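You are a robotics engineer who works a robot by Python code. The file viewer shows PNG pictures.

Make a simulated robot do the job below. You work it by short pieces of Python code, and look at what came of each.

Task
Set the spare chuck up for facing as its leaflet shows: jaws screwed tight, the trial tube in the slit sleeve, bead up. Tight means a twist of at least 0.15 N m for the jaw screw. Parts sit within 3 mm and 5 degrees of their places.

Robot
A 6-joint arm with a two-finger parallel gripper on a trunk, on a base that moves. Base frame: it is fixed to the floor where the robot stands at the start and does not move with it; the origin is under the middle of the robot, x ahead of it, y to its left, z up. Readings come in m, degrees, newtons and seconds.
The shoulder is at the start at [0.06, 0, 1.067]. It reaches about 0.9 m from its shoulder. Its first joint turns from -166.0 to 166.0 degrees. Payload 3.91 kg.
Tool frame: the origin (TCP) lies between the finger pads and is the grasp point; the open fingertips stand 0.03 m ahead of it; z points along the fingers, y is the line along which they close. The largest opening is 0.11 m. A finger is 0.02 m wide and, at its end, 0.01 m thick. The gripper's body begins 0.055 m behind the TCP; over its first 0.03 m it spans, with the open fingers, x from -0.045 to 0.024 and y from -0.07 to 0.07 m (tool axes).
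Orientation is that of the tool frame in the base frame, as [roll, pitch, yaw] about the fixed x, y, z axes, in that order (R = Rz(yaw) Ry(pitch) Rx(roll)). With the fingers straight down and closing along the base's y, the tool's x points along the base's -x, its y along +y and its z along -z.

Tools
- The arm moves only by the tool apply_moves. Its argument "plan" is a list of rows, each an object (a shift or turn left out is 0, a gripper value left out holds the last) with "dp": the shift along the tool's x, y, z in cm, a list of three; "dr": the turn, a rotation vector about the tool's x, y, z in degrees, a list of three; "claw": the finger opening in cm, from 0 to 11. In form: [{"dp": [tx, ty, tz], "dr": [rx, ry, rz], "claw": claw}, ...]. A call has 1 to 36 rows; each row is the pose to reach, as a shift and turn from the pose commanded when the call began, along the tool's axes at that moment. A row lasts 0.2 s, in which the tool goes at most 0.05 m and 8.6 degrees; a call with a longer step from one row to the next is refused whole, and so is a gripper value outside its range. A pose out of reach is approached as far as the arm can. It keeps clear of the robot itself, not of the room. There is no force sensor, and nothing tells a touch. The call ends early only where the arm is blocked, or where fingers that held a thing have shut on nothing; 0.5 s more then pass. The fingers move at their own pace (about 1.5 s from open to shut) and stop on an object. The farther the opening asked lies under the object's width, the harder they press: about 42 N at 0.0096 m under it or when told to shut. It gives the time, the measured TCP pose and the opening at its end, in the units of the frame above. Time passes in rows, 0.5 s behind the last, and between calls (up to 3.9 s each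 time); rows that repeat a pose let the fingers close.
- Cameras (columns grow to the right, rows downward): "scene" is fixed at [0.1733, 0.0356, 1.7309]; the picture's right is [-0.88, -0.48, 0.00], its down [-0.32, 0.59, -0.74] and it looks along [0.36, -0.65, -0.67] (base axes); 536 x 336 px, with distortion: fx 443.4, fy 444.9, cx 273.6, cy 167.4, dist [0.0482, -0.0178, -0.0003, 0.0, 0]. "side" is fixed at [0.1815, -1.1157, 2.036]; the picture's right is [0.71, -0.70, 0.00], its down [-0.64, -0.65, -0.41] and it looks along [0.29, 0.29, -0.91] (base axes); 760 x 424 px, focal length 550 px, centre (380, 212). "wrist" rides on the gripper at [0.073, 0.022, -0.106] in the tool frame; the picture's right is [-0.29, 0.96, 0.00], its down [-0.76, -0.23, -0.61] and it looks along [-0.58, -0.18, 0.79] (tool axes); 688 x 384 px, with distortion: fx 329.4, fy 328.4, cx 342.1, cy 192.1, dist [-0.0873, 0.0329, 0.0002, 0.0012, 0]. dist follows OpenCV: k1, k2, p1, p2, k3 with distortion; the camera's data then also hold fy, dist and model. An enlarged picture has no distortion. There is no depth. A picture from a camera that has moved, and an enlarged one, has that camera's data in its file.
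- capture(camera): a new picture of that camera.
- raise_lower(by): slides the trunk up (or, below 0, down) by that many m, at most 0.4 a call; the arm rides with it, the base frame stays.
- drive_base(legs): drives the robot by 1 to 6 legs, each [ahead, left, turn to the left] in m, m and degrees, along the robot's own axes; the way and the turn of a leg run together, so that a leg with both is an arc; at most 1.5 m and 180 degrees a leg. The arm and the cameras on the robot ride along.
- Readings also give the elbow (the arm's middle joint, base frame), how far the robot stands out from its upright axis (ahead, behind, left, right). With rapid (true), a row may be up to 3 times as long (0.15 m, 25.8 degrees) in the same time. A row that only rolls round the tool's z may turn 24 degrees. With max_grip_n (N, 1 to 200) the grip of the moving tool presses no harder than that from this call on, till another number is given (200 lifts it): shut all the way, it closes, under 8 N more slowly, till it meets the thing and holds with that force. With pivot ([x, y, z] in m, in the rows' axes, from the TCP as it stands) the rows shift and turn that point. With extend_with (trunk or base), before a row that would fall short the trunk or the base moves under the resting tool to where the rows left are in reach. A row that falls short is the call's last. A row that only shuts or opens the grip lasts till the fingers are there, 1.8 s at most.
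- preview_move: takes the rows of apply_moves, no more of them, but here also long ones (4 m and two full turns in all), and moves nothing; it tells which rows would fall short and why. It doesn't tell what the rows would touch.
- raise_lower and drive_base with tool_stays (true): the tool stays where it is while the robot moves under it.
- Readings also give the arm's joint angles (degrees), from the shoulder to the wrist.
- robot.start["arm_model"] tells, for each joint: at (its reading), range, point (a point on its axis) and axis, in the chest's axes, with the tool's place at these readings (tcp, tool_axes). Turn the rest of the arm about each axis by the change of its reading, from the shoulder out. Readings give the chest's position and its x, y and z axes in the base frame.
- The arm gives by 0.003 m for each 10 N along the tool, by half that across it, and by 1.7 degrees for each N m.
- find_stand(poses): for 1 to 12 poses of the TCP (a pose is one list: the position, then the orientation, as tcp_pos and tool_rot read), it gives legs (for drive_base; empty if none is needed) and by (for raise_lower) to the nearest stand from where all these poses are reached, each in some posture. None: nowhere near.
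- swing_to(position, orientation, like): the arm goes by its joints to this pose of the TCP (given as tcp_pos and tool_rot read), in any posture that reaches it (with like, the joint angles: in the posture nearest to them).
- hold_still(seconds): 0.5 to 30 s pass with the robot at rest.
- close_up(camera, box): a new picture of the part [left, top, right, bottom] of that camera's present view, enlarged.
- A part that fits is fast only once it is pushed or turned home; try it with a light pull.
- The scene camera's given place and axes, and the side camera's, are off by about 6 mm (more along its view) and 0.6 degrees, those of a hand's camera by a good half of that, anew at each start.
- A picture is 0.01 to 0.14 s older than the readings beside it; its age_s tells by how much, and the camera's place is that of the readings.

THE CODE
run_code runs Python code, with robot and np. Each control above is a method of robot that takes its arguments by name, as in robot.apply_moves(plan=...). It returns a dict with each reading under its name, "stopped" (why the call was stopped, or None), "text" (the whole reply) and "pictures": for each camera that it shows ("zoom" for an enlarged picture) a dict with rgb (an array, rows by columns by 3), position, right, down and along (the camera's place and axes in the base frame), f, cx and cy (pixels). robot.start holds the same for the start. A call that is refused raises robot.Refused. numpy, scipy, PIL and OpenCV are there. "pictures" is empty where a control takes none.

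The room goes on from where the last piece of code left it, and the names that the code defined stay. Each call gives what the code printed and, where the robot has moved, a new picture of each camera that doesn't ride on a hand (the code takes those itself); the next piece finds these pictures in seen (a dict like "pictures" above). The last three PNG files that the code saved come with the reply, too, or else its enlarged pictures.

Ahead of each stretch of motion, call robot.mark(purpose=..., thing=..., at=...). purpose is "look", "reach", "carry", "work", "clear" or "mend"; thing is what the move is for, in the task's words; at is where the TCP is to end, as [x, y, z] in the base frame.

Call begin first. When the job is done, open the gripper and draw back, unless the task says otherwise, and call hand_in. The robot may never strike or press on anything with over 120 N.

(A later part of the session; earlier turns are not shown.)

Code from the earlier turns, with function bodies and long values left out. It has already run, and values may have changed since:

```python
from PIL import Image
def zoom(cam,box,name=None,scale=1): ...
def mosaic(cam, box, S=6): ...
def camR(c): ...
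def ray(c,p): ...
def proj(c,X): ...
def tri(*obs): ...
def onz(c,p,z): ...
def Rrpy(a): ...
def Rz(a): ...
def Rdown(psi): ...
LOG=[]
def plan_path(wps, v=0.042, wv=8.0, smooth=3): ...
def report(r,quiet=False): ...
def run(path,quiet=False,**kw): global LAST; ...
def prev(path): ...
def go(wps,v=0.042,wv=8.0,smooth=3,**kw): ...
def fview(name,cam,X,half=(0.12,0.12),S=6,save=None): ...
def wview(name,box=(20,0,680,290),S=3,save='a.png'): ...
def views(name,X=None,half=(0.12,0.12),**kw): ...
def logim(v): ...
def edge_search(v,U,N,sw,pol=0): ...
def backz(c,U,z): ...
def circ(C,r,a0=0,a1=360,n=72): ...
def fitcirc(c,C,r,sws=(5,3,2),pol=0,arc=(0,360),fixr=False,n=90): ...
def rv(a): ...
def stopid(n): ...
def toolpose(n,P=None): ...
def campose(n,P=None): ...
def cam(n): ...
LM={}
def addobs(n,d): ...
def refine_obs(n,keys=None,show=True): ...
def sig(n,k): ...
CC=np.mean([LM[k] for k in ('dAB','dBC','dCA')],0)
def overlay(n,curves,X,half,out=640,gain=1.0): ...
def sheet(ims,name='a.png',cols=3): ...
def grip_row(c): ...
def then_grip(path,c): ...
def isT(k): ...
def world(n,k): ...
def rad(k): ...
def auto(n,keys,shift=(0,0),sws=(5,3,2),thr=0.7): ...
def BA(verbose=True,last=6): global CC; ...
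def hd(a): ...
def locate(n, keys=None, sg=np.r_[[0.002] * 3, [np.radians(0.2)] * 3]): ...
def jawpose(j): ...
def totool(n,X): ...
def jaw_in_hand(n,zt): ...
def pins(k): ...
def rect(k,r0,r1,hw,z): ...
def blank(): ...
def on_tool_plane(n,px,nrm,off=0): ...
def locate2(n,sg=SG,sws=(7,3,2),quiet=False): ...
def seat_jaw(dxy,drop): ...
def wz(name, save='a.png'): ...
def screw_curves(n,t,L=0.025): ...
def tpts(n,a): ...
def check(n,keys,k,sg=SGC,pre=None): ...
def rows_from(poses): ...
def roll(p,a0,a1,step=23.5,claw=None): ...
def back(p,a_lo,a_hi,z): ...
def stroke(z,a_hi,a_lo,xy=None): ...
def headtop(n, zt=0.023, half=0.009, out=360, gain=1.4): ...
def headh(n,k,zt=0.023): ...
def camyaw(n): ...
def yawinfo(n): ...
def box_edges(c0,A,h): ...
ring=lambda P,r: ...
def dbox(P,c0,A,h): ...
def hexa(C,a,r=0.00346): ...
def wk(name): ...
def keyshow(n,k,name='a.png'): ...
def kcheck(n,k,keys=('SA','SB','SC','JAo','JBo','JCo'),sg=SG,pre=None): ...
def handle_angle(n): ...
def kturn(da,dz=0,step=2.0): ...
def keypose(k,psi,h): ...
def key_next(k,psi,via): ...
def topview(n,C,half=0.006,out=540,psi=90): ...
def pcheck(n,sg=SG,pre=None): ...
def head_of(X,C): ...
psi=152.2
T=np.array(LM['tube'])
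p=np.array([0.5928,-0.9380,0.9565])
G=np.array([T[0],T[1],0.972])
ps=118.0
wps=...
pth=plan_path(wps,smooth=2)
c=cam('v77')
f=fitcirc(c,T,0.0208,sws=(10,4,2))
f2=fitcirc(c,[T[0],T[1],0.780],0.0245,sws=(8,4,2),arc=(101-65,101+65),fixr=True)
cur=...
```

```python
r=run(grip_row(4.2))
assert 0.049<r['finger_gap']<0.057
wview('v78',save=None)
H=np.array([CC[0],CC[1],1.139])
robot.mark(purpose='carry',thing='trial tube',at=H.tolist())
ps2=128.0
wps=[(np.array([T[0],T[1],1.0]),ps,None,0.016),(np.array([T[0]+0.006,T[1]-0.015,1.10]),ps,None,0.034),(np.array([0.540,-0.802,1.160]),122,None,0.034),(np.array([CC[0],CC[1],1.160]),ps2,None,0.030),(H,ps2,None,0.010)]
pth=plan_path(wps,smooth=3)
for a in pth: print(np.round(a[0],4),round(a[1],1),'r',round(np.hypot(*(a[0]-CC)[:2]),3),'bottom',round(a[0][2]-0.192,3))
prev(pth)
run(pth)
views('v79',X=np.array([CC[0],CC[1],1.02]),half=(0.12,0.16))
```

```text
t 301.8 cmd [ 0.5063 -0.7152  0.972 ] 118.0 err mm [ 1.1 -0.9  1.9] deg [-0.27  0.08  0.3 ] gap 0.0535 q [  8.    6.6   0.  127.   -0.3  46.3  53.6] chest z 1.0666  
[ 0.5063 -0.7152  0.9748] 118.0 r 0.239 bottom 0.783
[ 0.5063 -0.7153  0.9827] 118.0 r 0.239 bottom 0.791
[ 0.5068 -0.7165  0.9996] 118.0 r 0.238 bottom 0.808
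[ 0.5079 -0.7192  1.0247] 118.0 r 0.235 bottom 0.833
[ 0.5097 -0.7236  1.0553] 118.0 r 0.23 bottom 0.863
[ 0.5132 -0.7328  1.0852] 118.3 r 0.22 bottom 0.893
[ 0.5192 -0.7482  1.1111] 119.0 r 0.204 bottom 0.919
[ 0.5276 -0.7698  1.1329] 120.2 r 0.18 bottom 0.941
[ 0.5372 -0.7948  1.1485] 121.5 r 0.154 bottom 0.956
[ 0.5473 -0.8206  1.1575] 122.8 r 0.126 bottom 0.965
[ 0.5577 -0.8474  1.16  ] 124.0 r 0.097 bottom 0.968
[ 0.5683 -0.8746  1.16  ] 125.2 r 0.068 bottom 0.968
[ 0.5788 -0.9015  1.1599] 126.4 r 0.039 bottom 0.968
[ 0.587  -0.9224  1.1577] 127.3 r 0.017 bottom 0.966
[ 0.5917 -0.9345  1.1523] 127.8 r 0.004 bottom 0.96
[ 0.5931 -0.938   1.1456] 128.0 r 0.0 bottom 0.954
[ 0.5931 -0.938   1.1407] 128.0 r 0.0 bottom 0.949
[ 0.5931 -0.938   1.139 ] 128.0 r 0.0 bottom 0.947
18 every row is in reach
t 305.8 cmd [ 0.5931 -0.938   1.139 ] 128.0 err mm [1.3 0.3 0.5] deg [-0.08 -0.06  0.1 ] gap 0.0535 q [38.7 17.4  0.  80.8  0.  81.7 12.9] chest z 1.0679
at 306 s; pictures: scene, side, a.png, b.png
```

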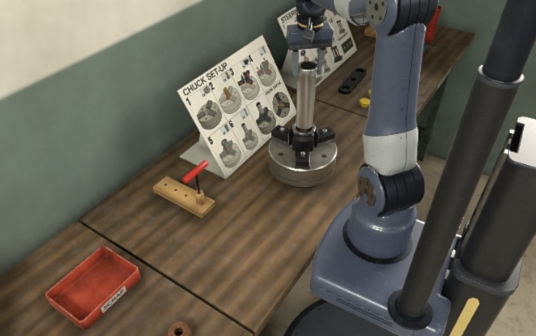

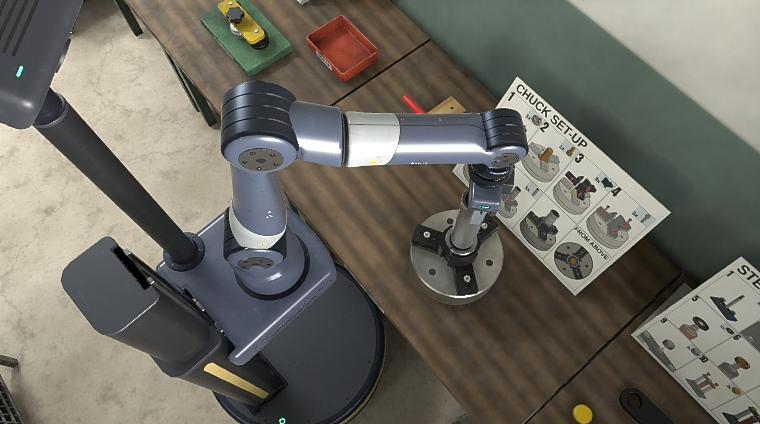

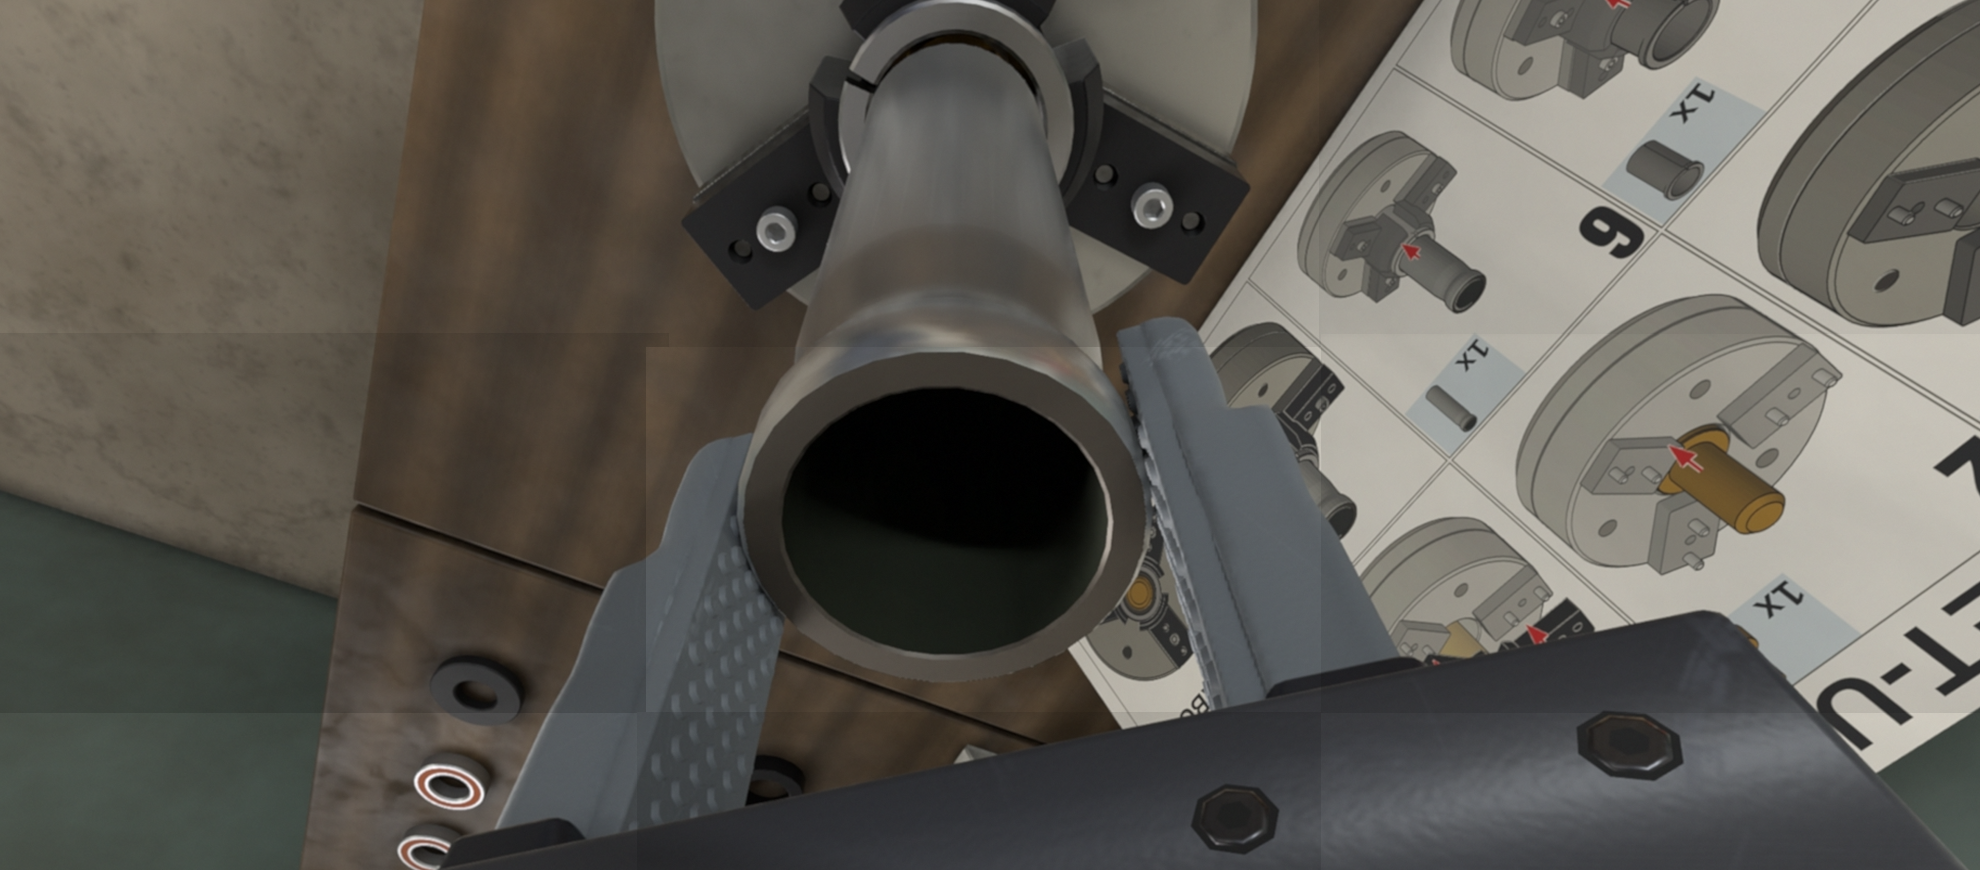

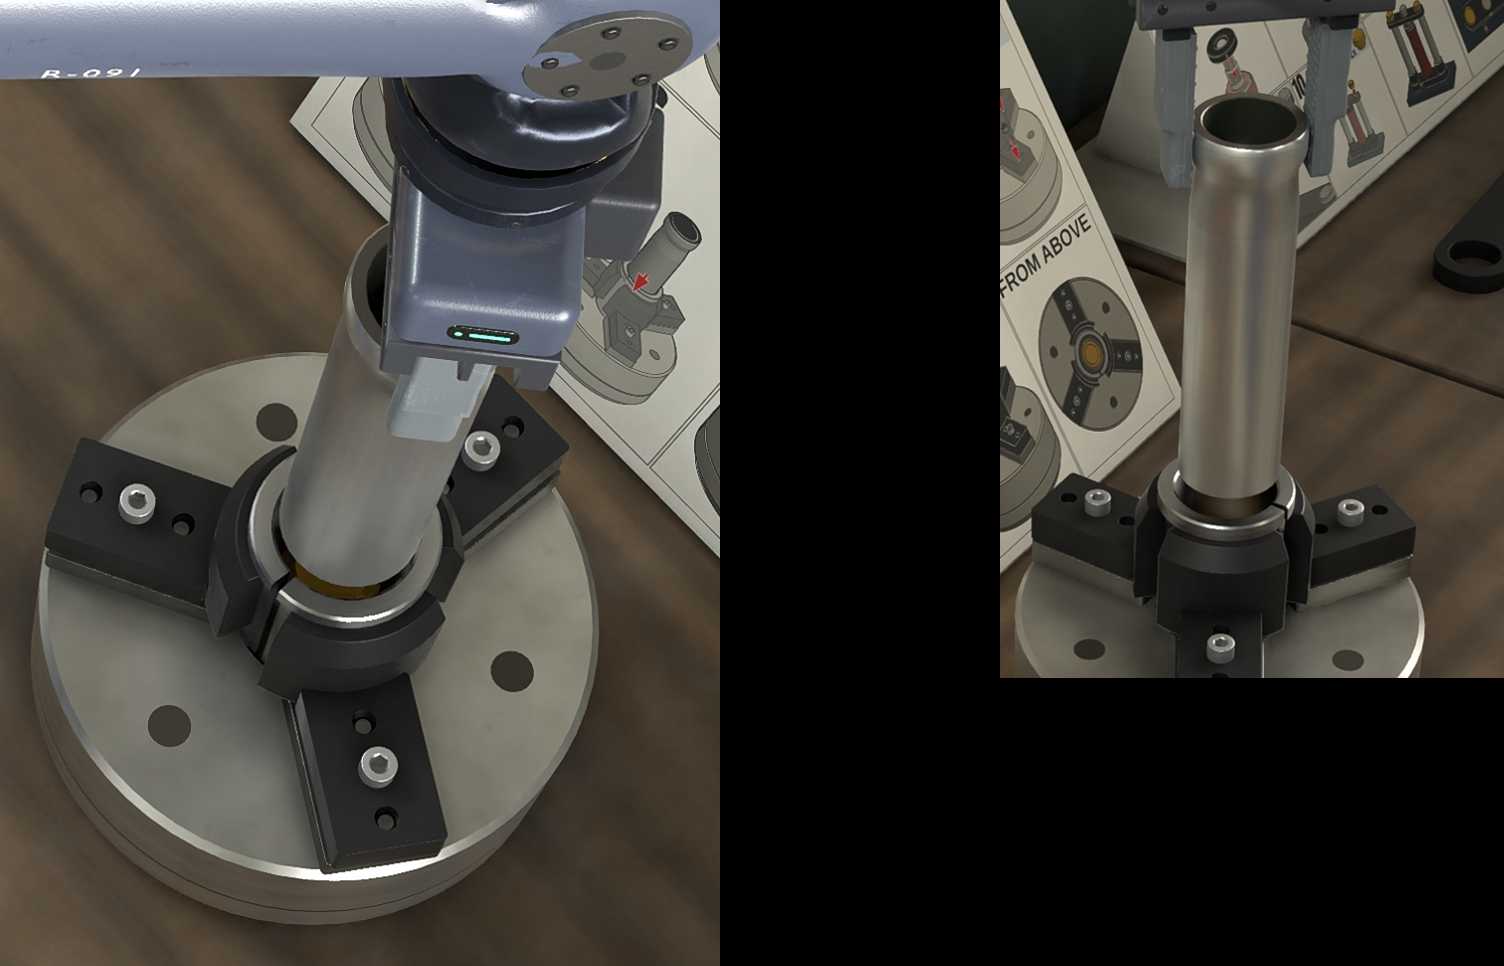

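```python
auto('v79',['SC','SB','JCo','JBo','JCi','JBi'],sws=(6,3,2)); locate2('v79')
zb=1.139-0.1925
rays=[]
for n in ['v79','v79_side','v79_scene']:
    c=cam(n); h=head_of(c['position'],CC)[0]
    f=fitcirc(c,[CC[0],CC[1],zb],0.0245,sws=(6,3,2),arc=(h-60,h+60),fixr=True,pol=-1)
    f1=fitcirc(c,[CC[0],CC[1],zb],0.0245,sws=(6,3,2),arc=(h-60,h+60),fixr=True,pol=1)
    g=fitcirc(c,[CC[0],CC[1],0.9355],0.0265,sws=(4,3,2),arc=(h-60,h+60),fixr=True)
    print(n,round(h),'tube',[(np.round((t['C']-CC)[:2]*1000,2),round(t['inl'],2)) for t in (f,f1) if t],'sleeve',np.round((g['C']-CC)[:2]*1000,2),round(g['inl'],2))
f=fitcirc(cam('v79'),[CC[0],CC[1],1.1355],0.0208,sws=(10,4,2)); print('top',(f['C']-CC)[:2]*1000,f['r'],f['inl'],totool('v79',f['C']))
cur=[circ([CC[0],CC[1],zb],0.0245,n=50),circ([CC[0],CC[1],0.9355],0.0265,n=50)]
sheet([overlay(n,cur,[CC[0],CC[1],0.94],0.04,gain=1.2) for n in ['v79','v79_side','v79_scene']],'a.png')
```

```text
v79 SC:([-1.5, -5.2], 6.68, 1.0); SB:([-0.9, -4.3], 6.68, 0.99); JCo:([-1.8, -4.7], 4.23, 0.73); JBo:([-0.6, -4.6], 4.2, 0.71); JCi:([-0.3, -5.7], 4.3, 0.77); JBi:([-3.1, -0.8], 3.84, 0.41) REJ
v79 hand - cmd: mm [ 0.69 -1.37  0.35] deg [ 0.   -0.02  0.12] pt res 3.4 5 rim inl 35
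v79 109 tube [(array([-0.68,  0.47]), np.float64(0.87)), (array([0.04, 2.07]), np.float64(0.36))] sleeve [0.04 0.06] 1.0
v79_side 203 tube [(array([-0.9 , -0.14]), np.float64(1.0)), (array([-2.78, -0.81]), np.float64(0.37))] sleeve [0.24 0.2 ] 0.74
v79_scene 113 tube [(array([-0.88,  0.91]), np.float64(1.0)), (array([ 0.45, -1.9 ]), np.float64(0.32))] sleeve [-0.14  0.54] 0.89
top [ 0.1827 -0.6294] 0.020886532739265173 0.9888888888888889 [0.0009 0.0001 0.0039]
at 306 s; pictures: a.png
```

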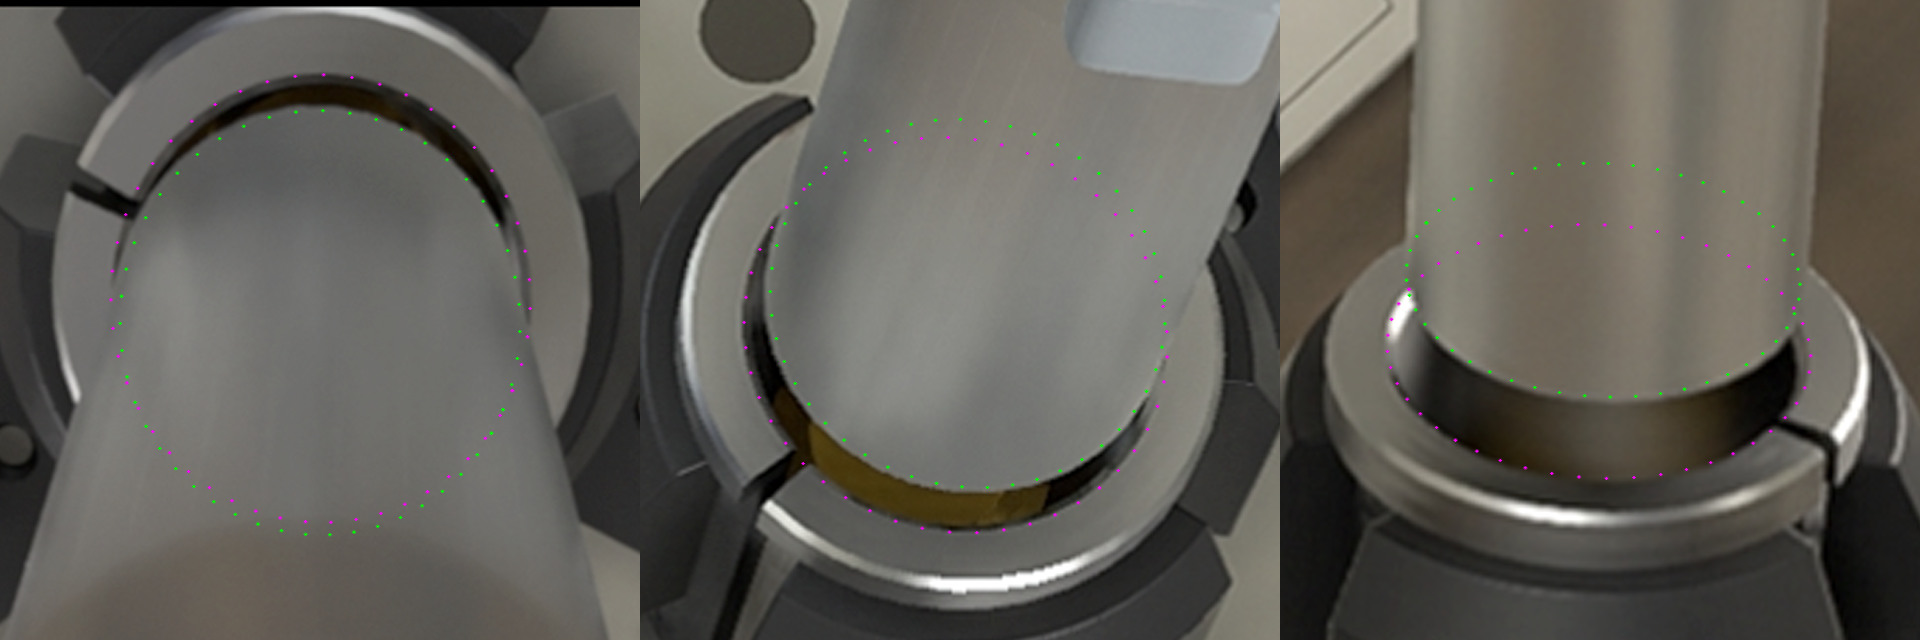

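```python
robot.mark(purpose='carry',thing='trial tube',at=[0.5933,-0.938,1.015])
go([(np.array([0.5936,-0.9381,1.130]),ps2,None,0.004),(np.array([0.5935,-0.9381,1.108]),ps2,None,0.005)],smooth=2)
views('v80',X=np.array([CC[0],CC[1],1.0]),half=(0.12,0.16))
```

```text
t 308.7 cmd [ 0.5935 -0.9381  1.108 ] 128.0 err mm [1.5 0.5 0.4] deg [-0.08 -0.06  0.1 ] gap 0.0535 q [38.5 18.8  0.  84.5  0.  76.5 13.1] chest z 1.0679
at 309 s; pictures: scene, side, a.png, b.png
```

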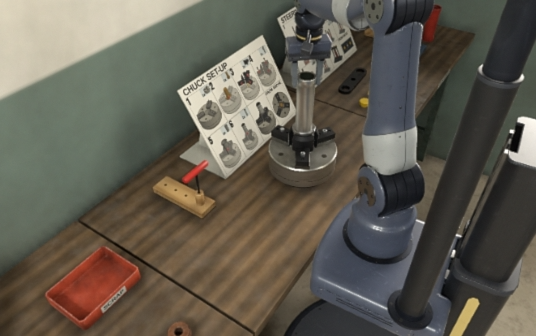

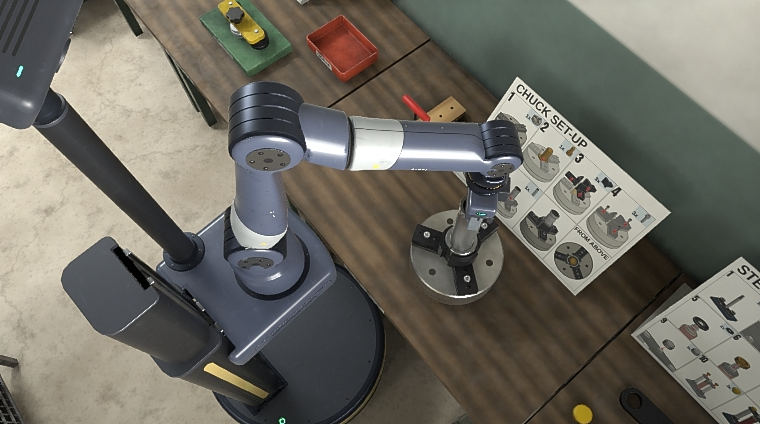

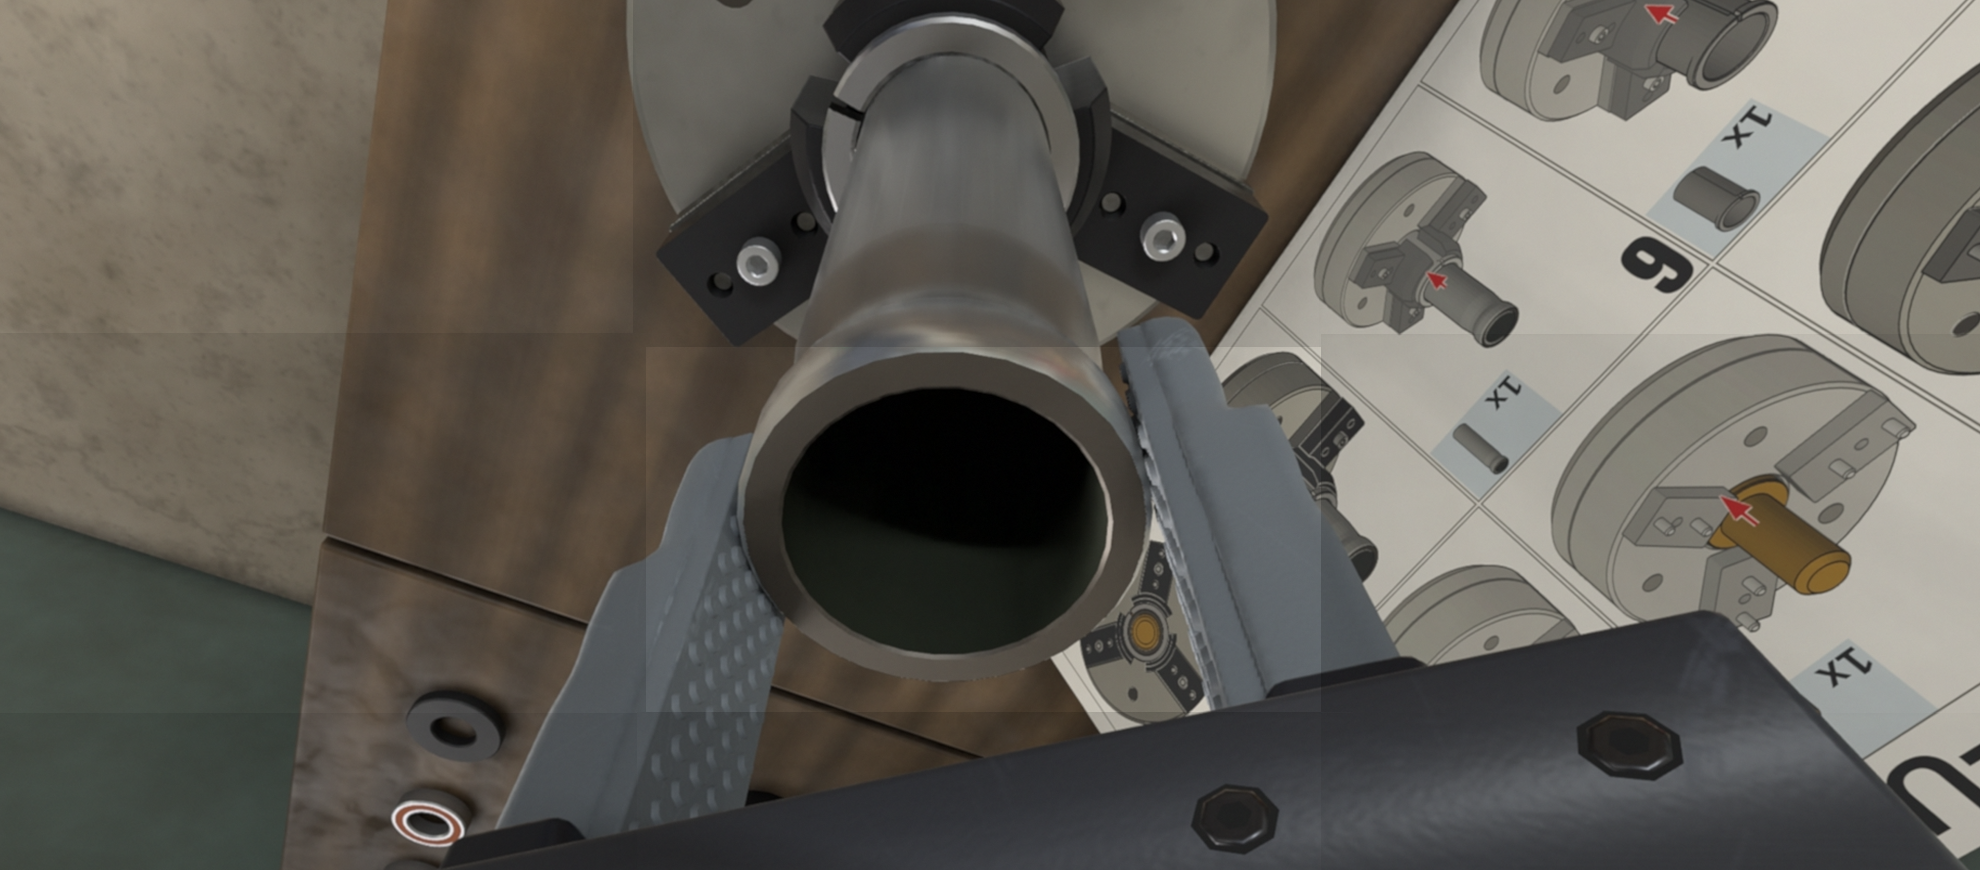

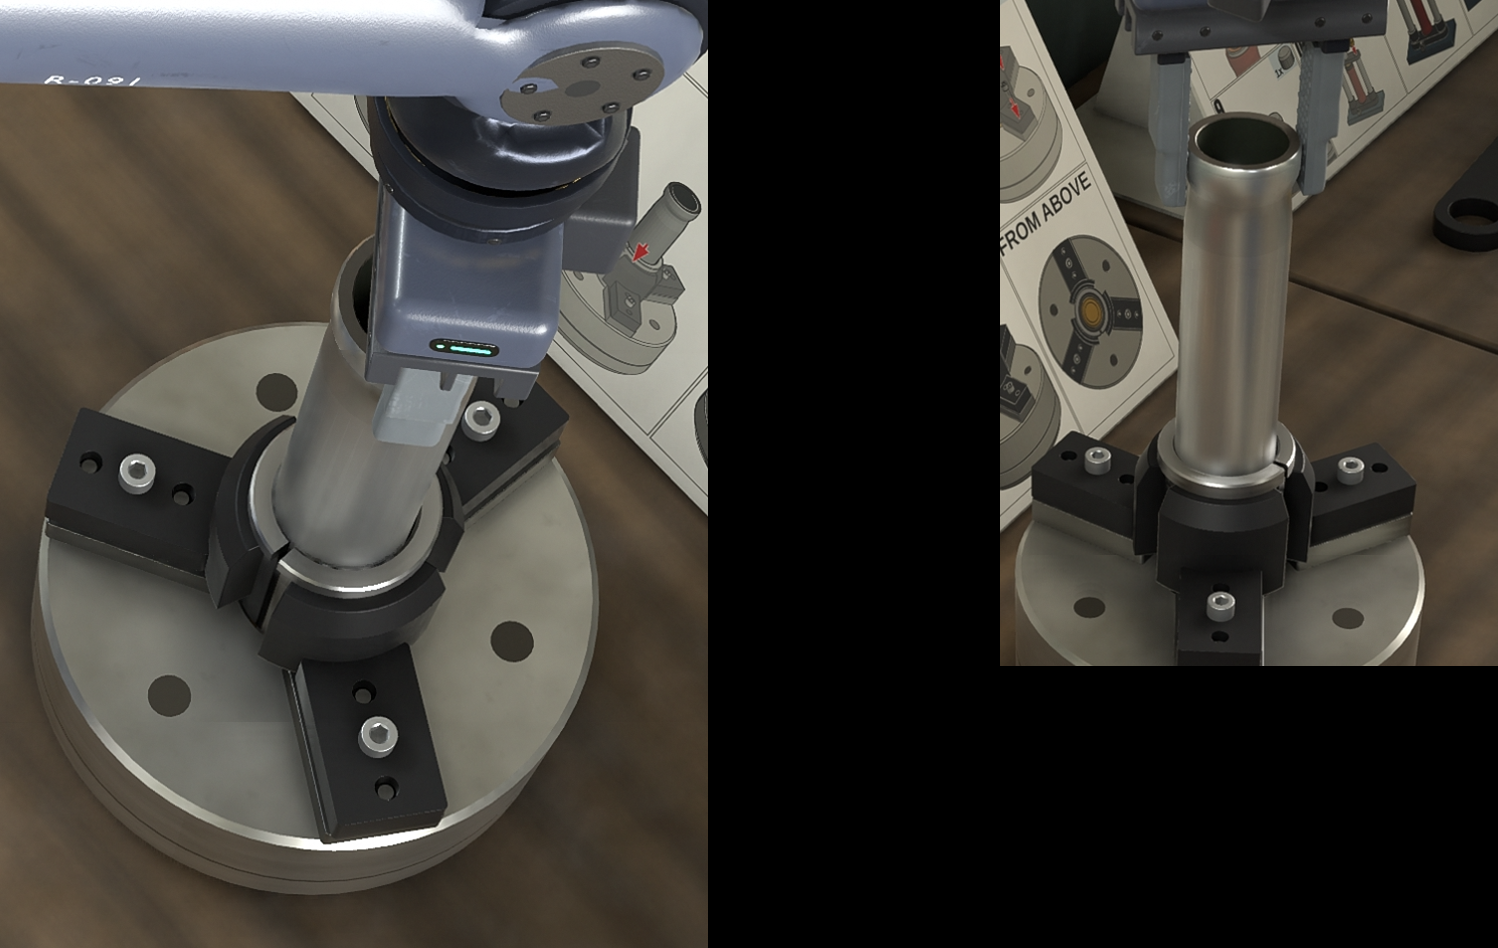

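```python
go([(np.array([0.5934,-0.9382,1.078]),ps2,None,0.008)],smooth=1)
assert LOG[-1]['e'][2]<0.0035
go([(np.array([0.5932,-0.9383,1.030]),ps2,None,0.012),(np.array([0.5932,-0.9383,1.0135]),ps2,None,0.004)],smooth=2)
views('v81',X=np.array([CC[0],CC[1],0.96]),half=(0.12,0.14))
```

```text
t 310.2 cmd [ 0.5934 -0.9382  1.078 ] 128.0 err mm [1.5 1.4 2. ] deg [-0.08 -0.06  0.1 ] gap 0.0535 q [38.6 20.4  0.  87.8  0.  71.7 13. ] chest z 1.0679  
t 312.6 cmd [ 0.5932 -0.9383  1.0135] 128.0 err mm [2.4 0.  4. ] deg [-0.16 -0.12  0.1 ] gap 0.0535 q [38.5 25.2  0.  93.2 -0.1 61.3 13.1] chest z 1.068
at 313 s; pictures: scene, side, a.png, b.png
```

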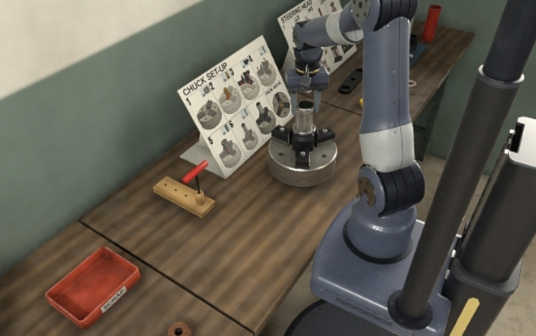

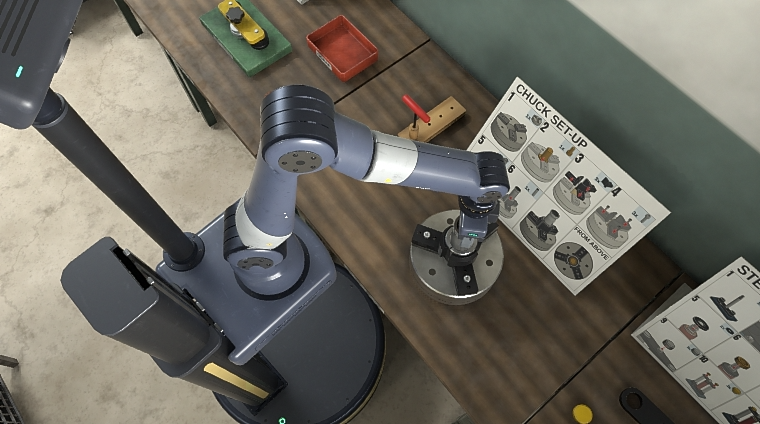

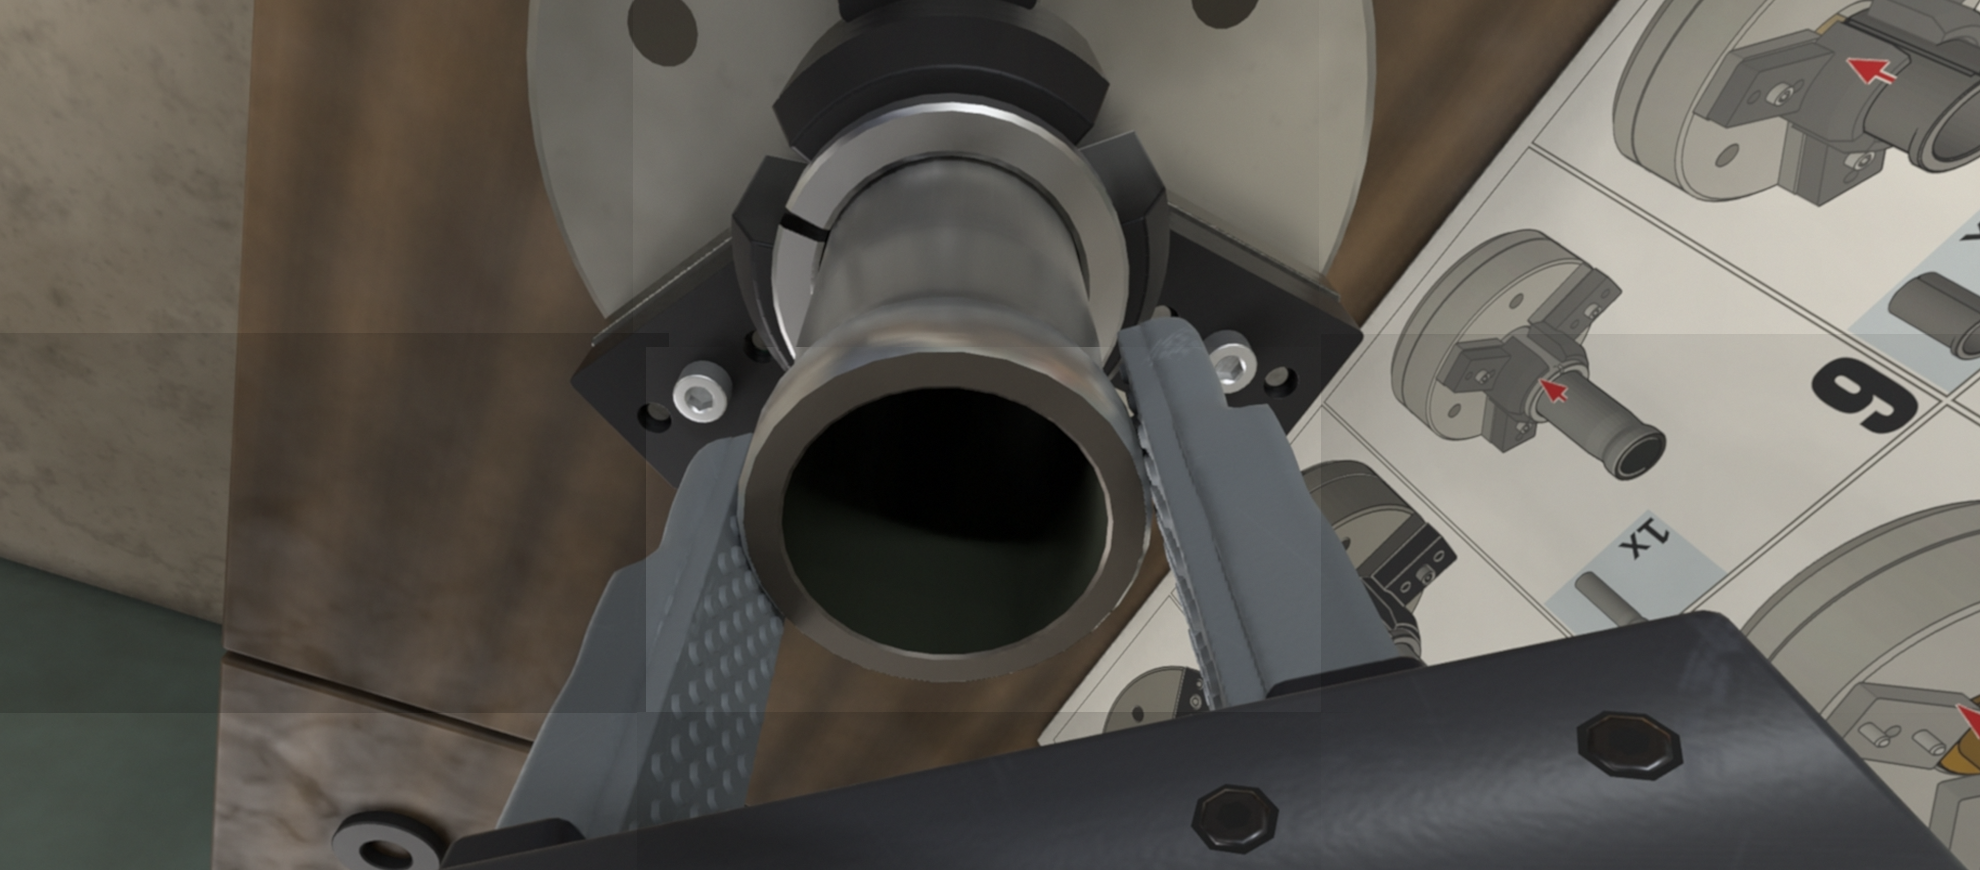

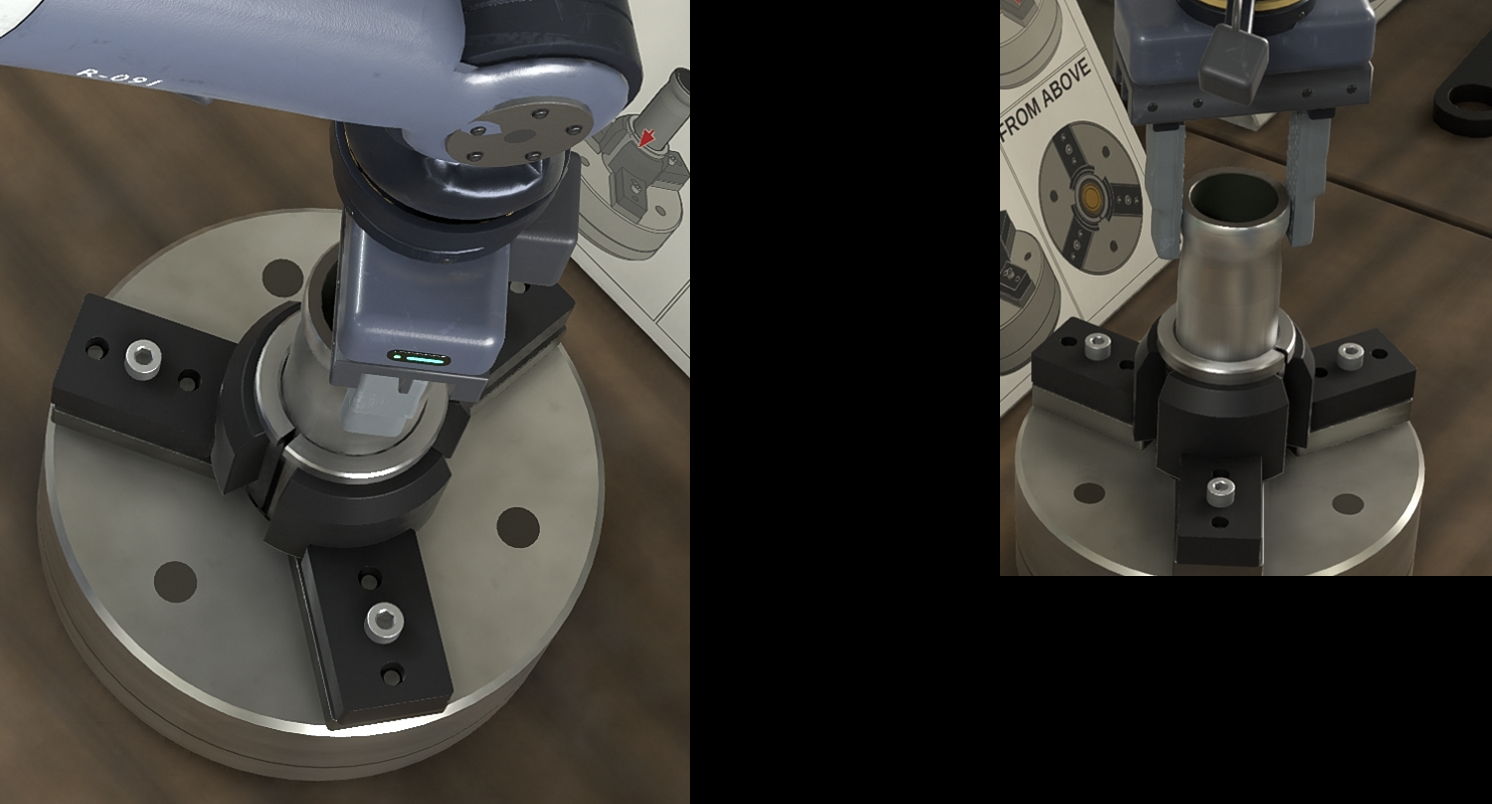

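```python
robot.mark(purpose='work',thing='trial tube',at=[0.5931,-0.9382,1.0105])
z0=LAST['tcp_pos'][2]
run([(np.array([0.5931,-0.9382,1.012]),ps2,None),(np.array([0.5931,-0.9382,1.0105]),ps2,None)])
print('moved',LAST['tcp_pos'][2]-z0)
views('v82',X=np.array([CC[0],CC[1],0.96]),half=(0.12,0.14))
for n in ['v81_scene','v82_scene']:
    f=fitcirc(cam(n),[CC[0],CC[1],1.012],0.0208,sws=(6,3,2)); print(n,f['px'],(f['C']-CC)[:2]*1000,f['r'],f['inl'])
m=mosaic('side',[485,175,605,290],6); Image.fromarray(m['rgb']).resize((1440,1380),Image.LANCZOS).save('c.png')
```

```text
t 313.3 cmd [ 0.5931 -0.9382  1.0105] 128.0 err mm [ 2.5 -0.1  7. ] deg [-0.16 -0.12  0.1 ] gap 0.0535 q [38.5 25.3  0.  93.2 -0.1 61.3 13.1] chest z 1.068  
moved 0.0
v81_scene [234.1414 197.1658] [ 0.5014 -1.0056] 0.020759660092100722 0.9888888888888889
v82_scene [234.384  197.2106] [ 0.3843 -1.0265] 0.020762881212345673 1.0
at 313 s; pictures: scene, side, a.png, b.png, c.png
```

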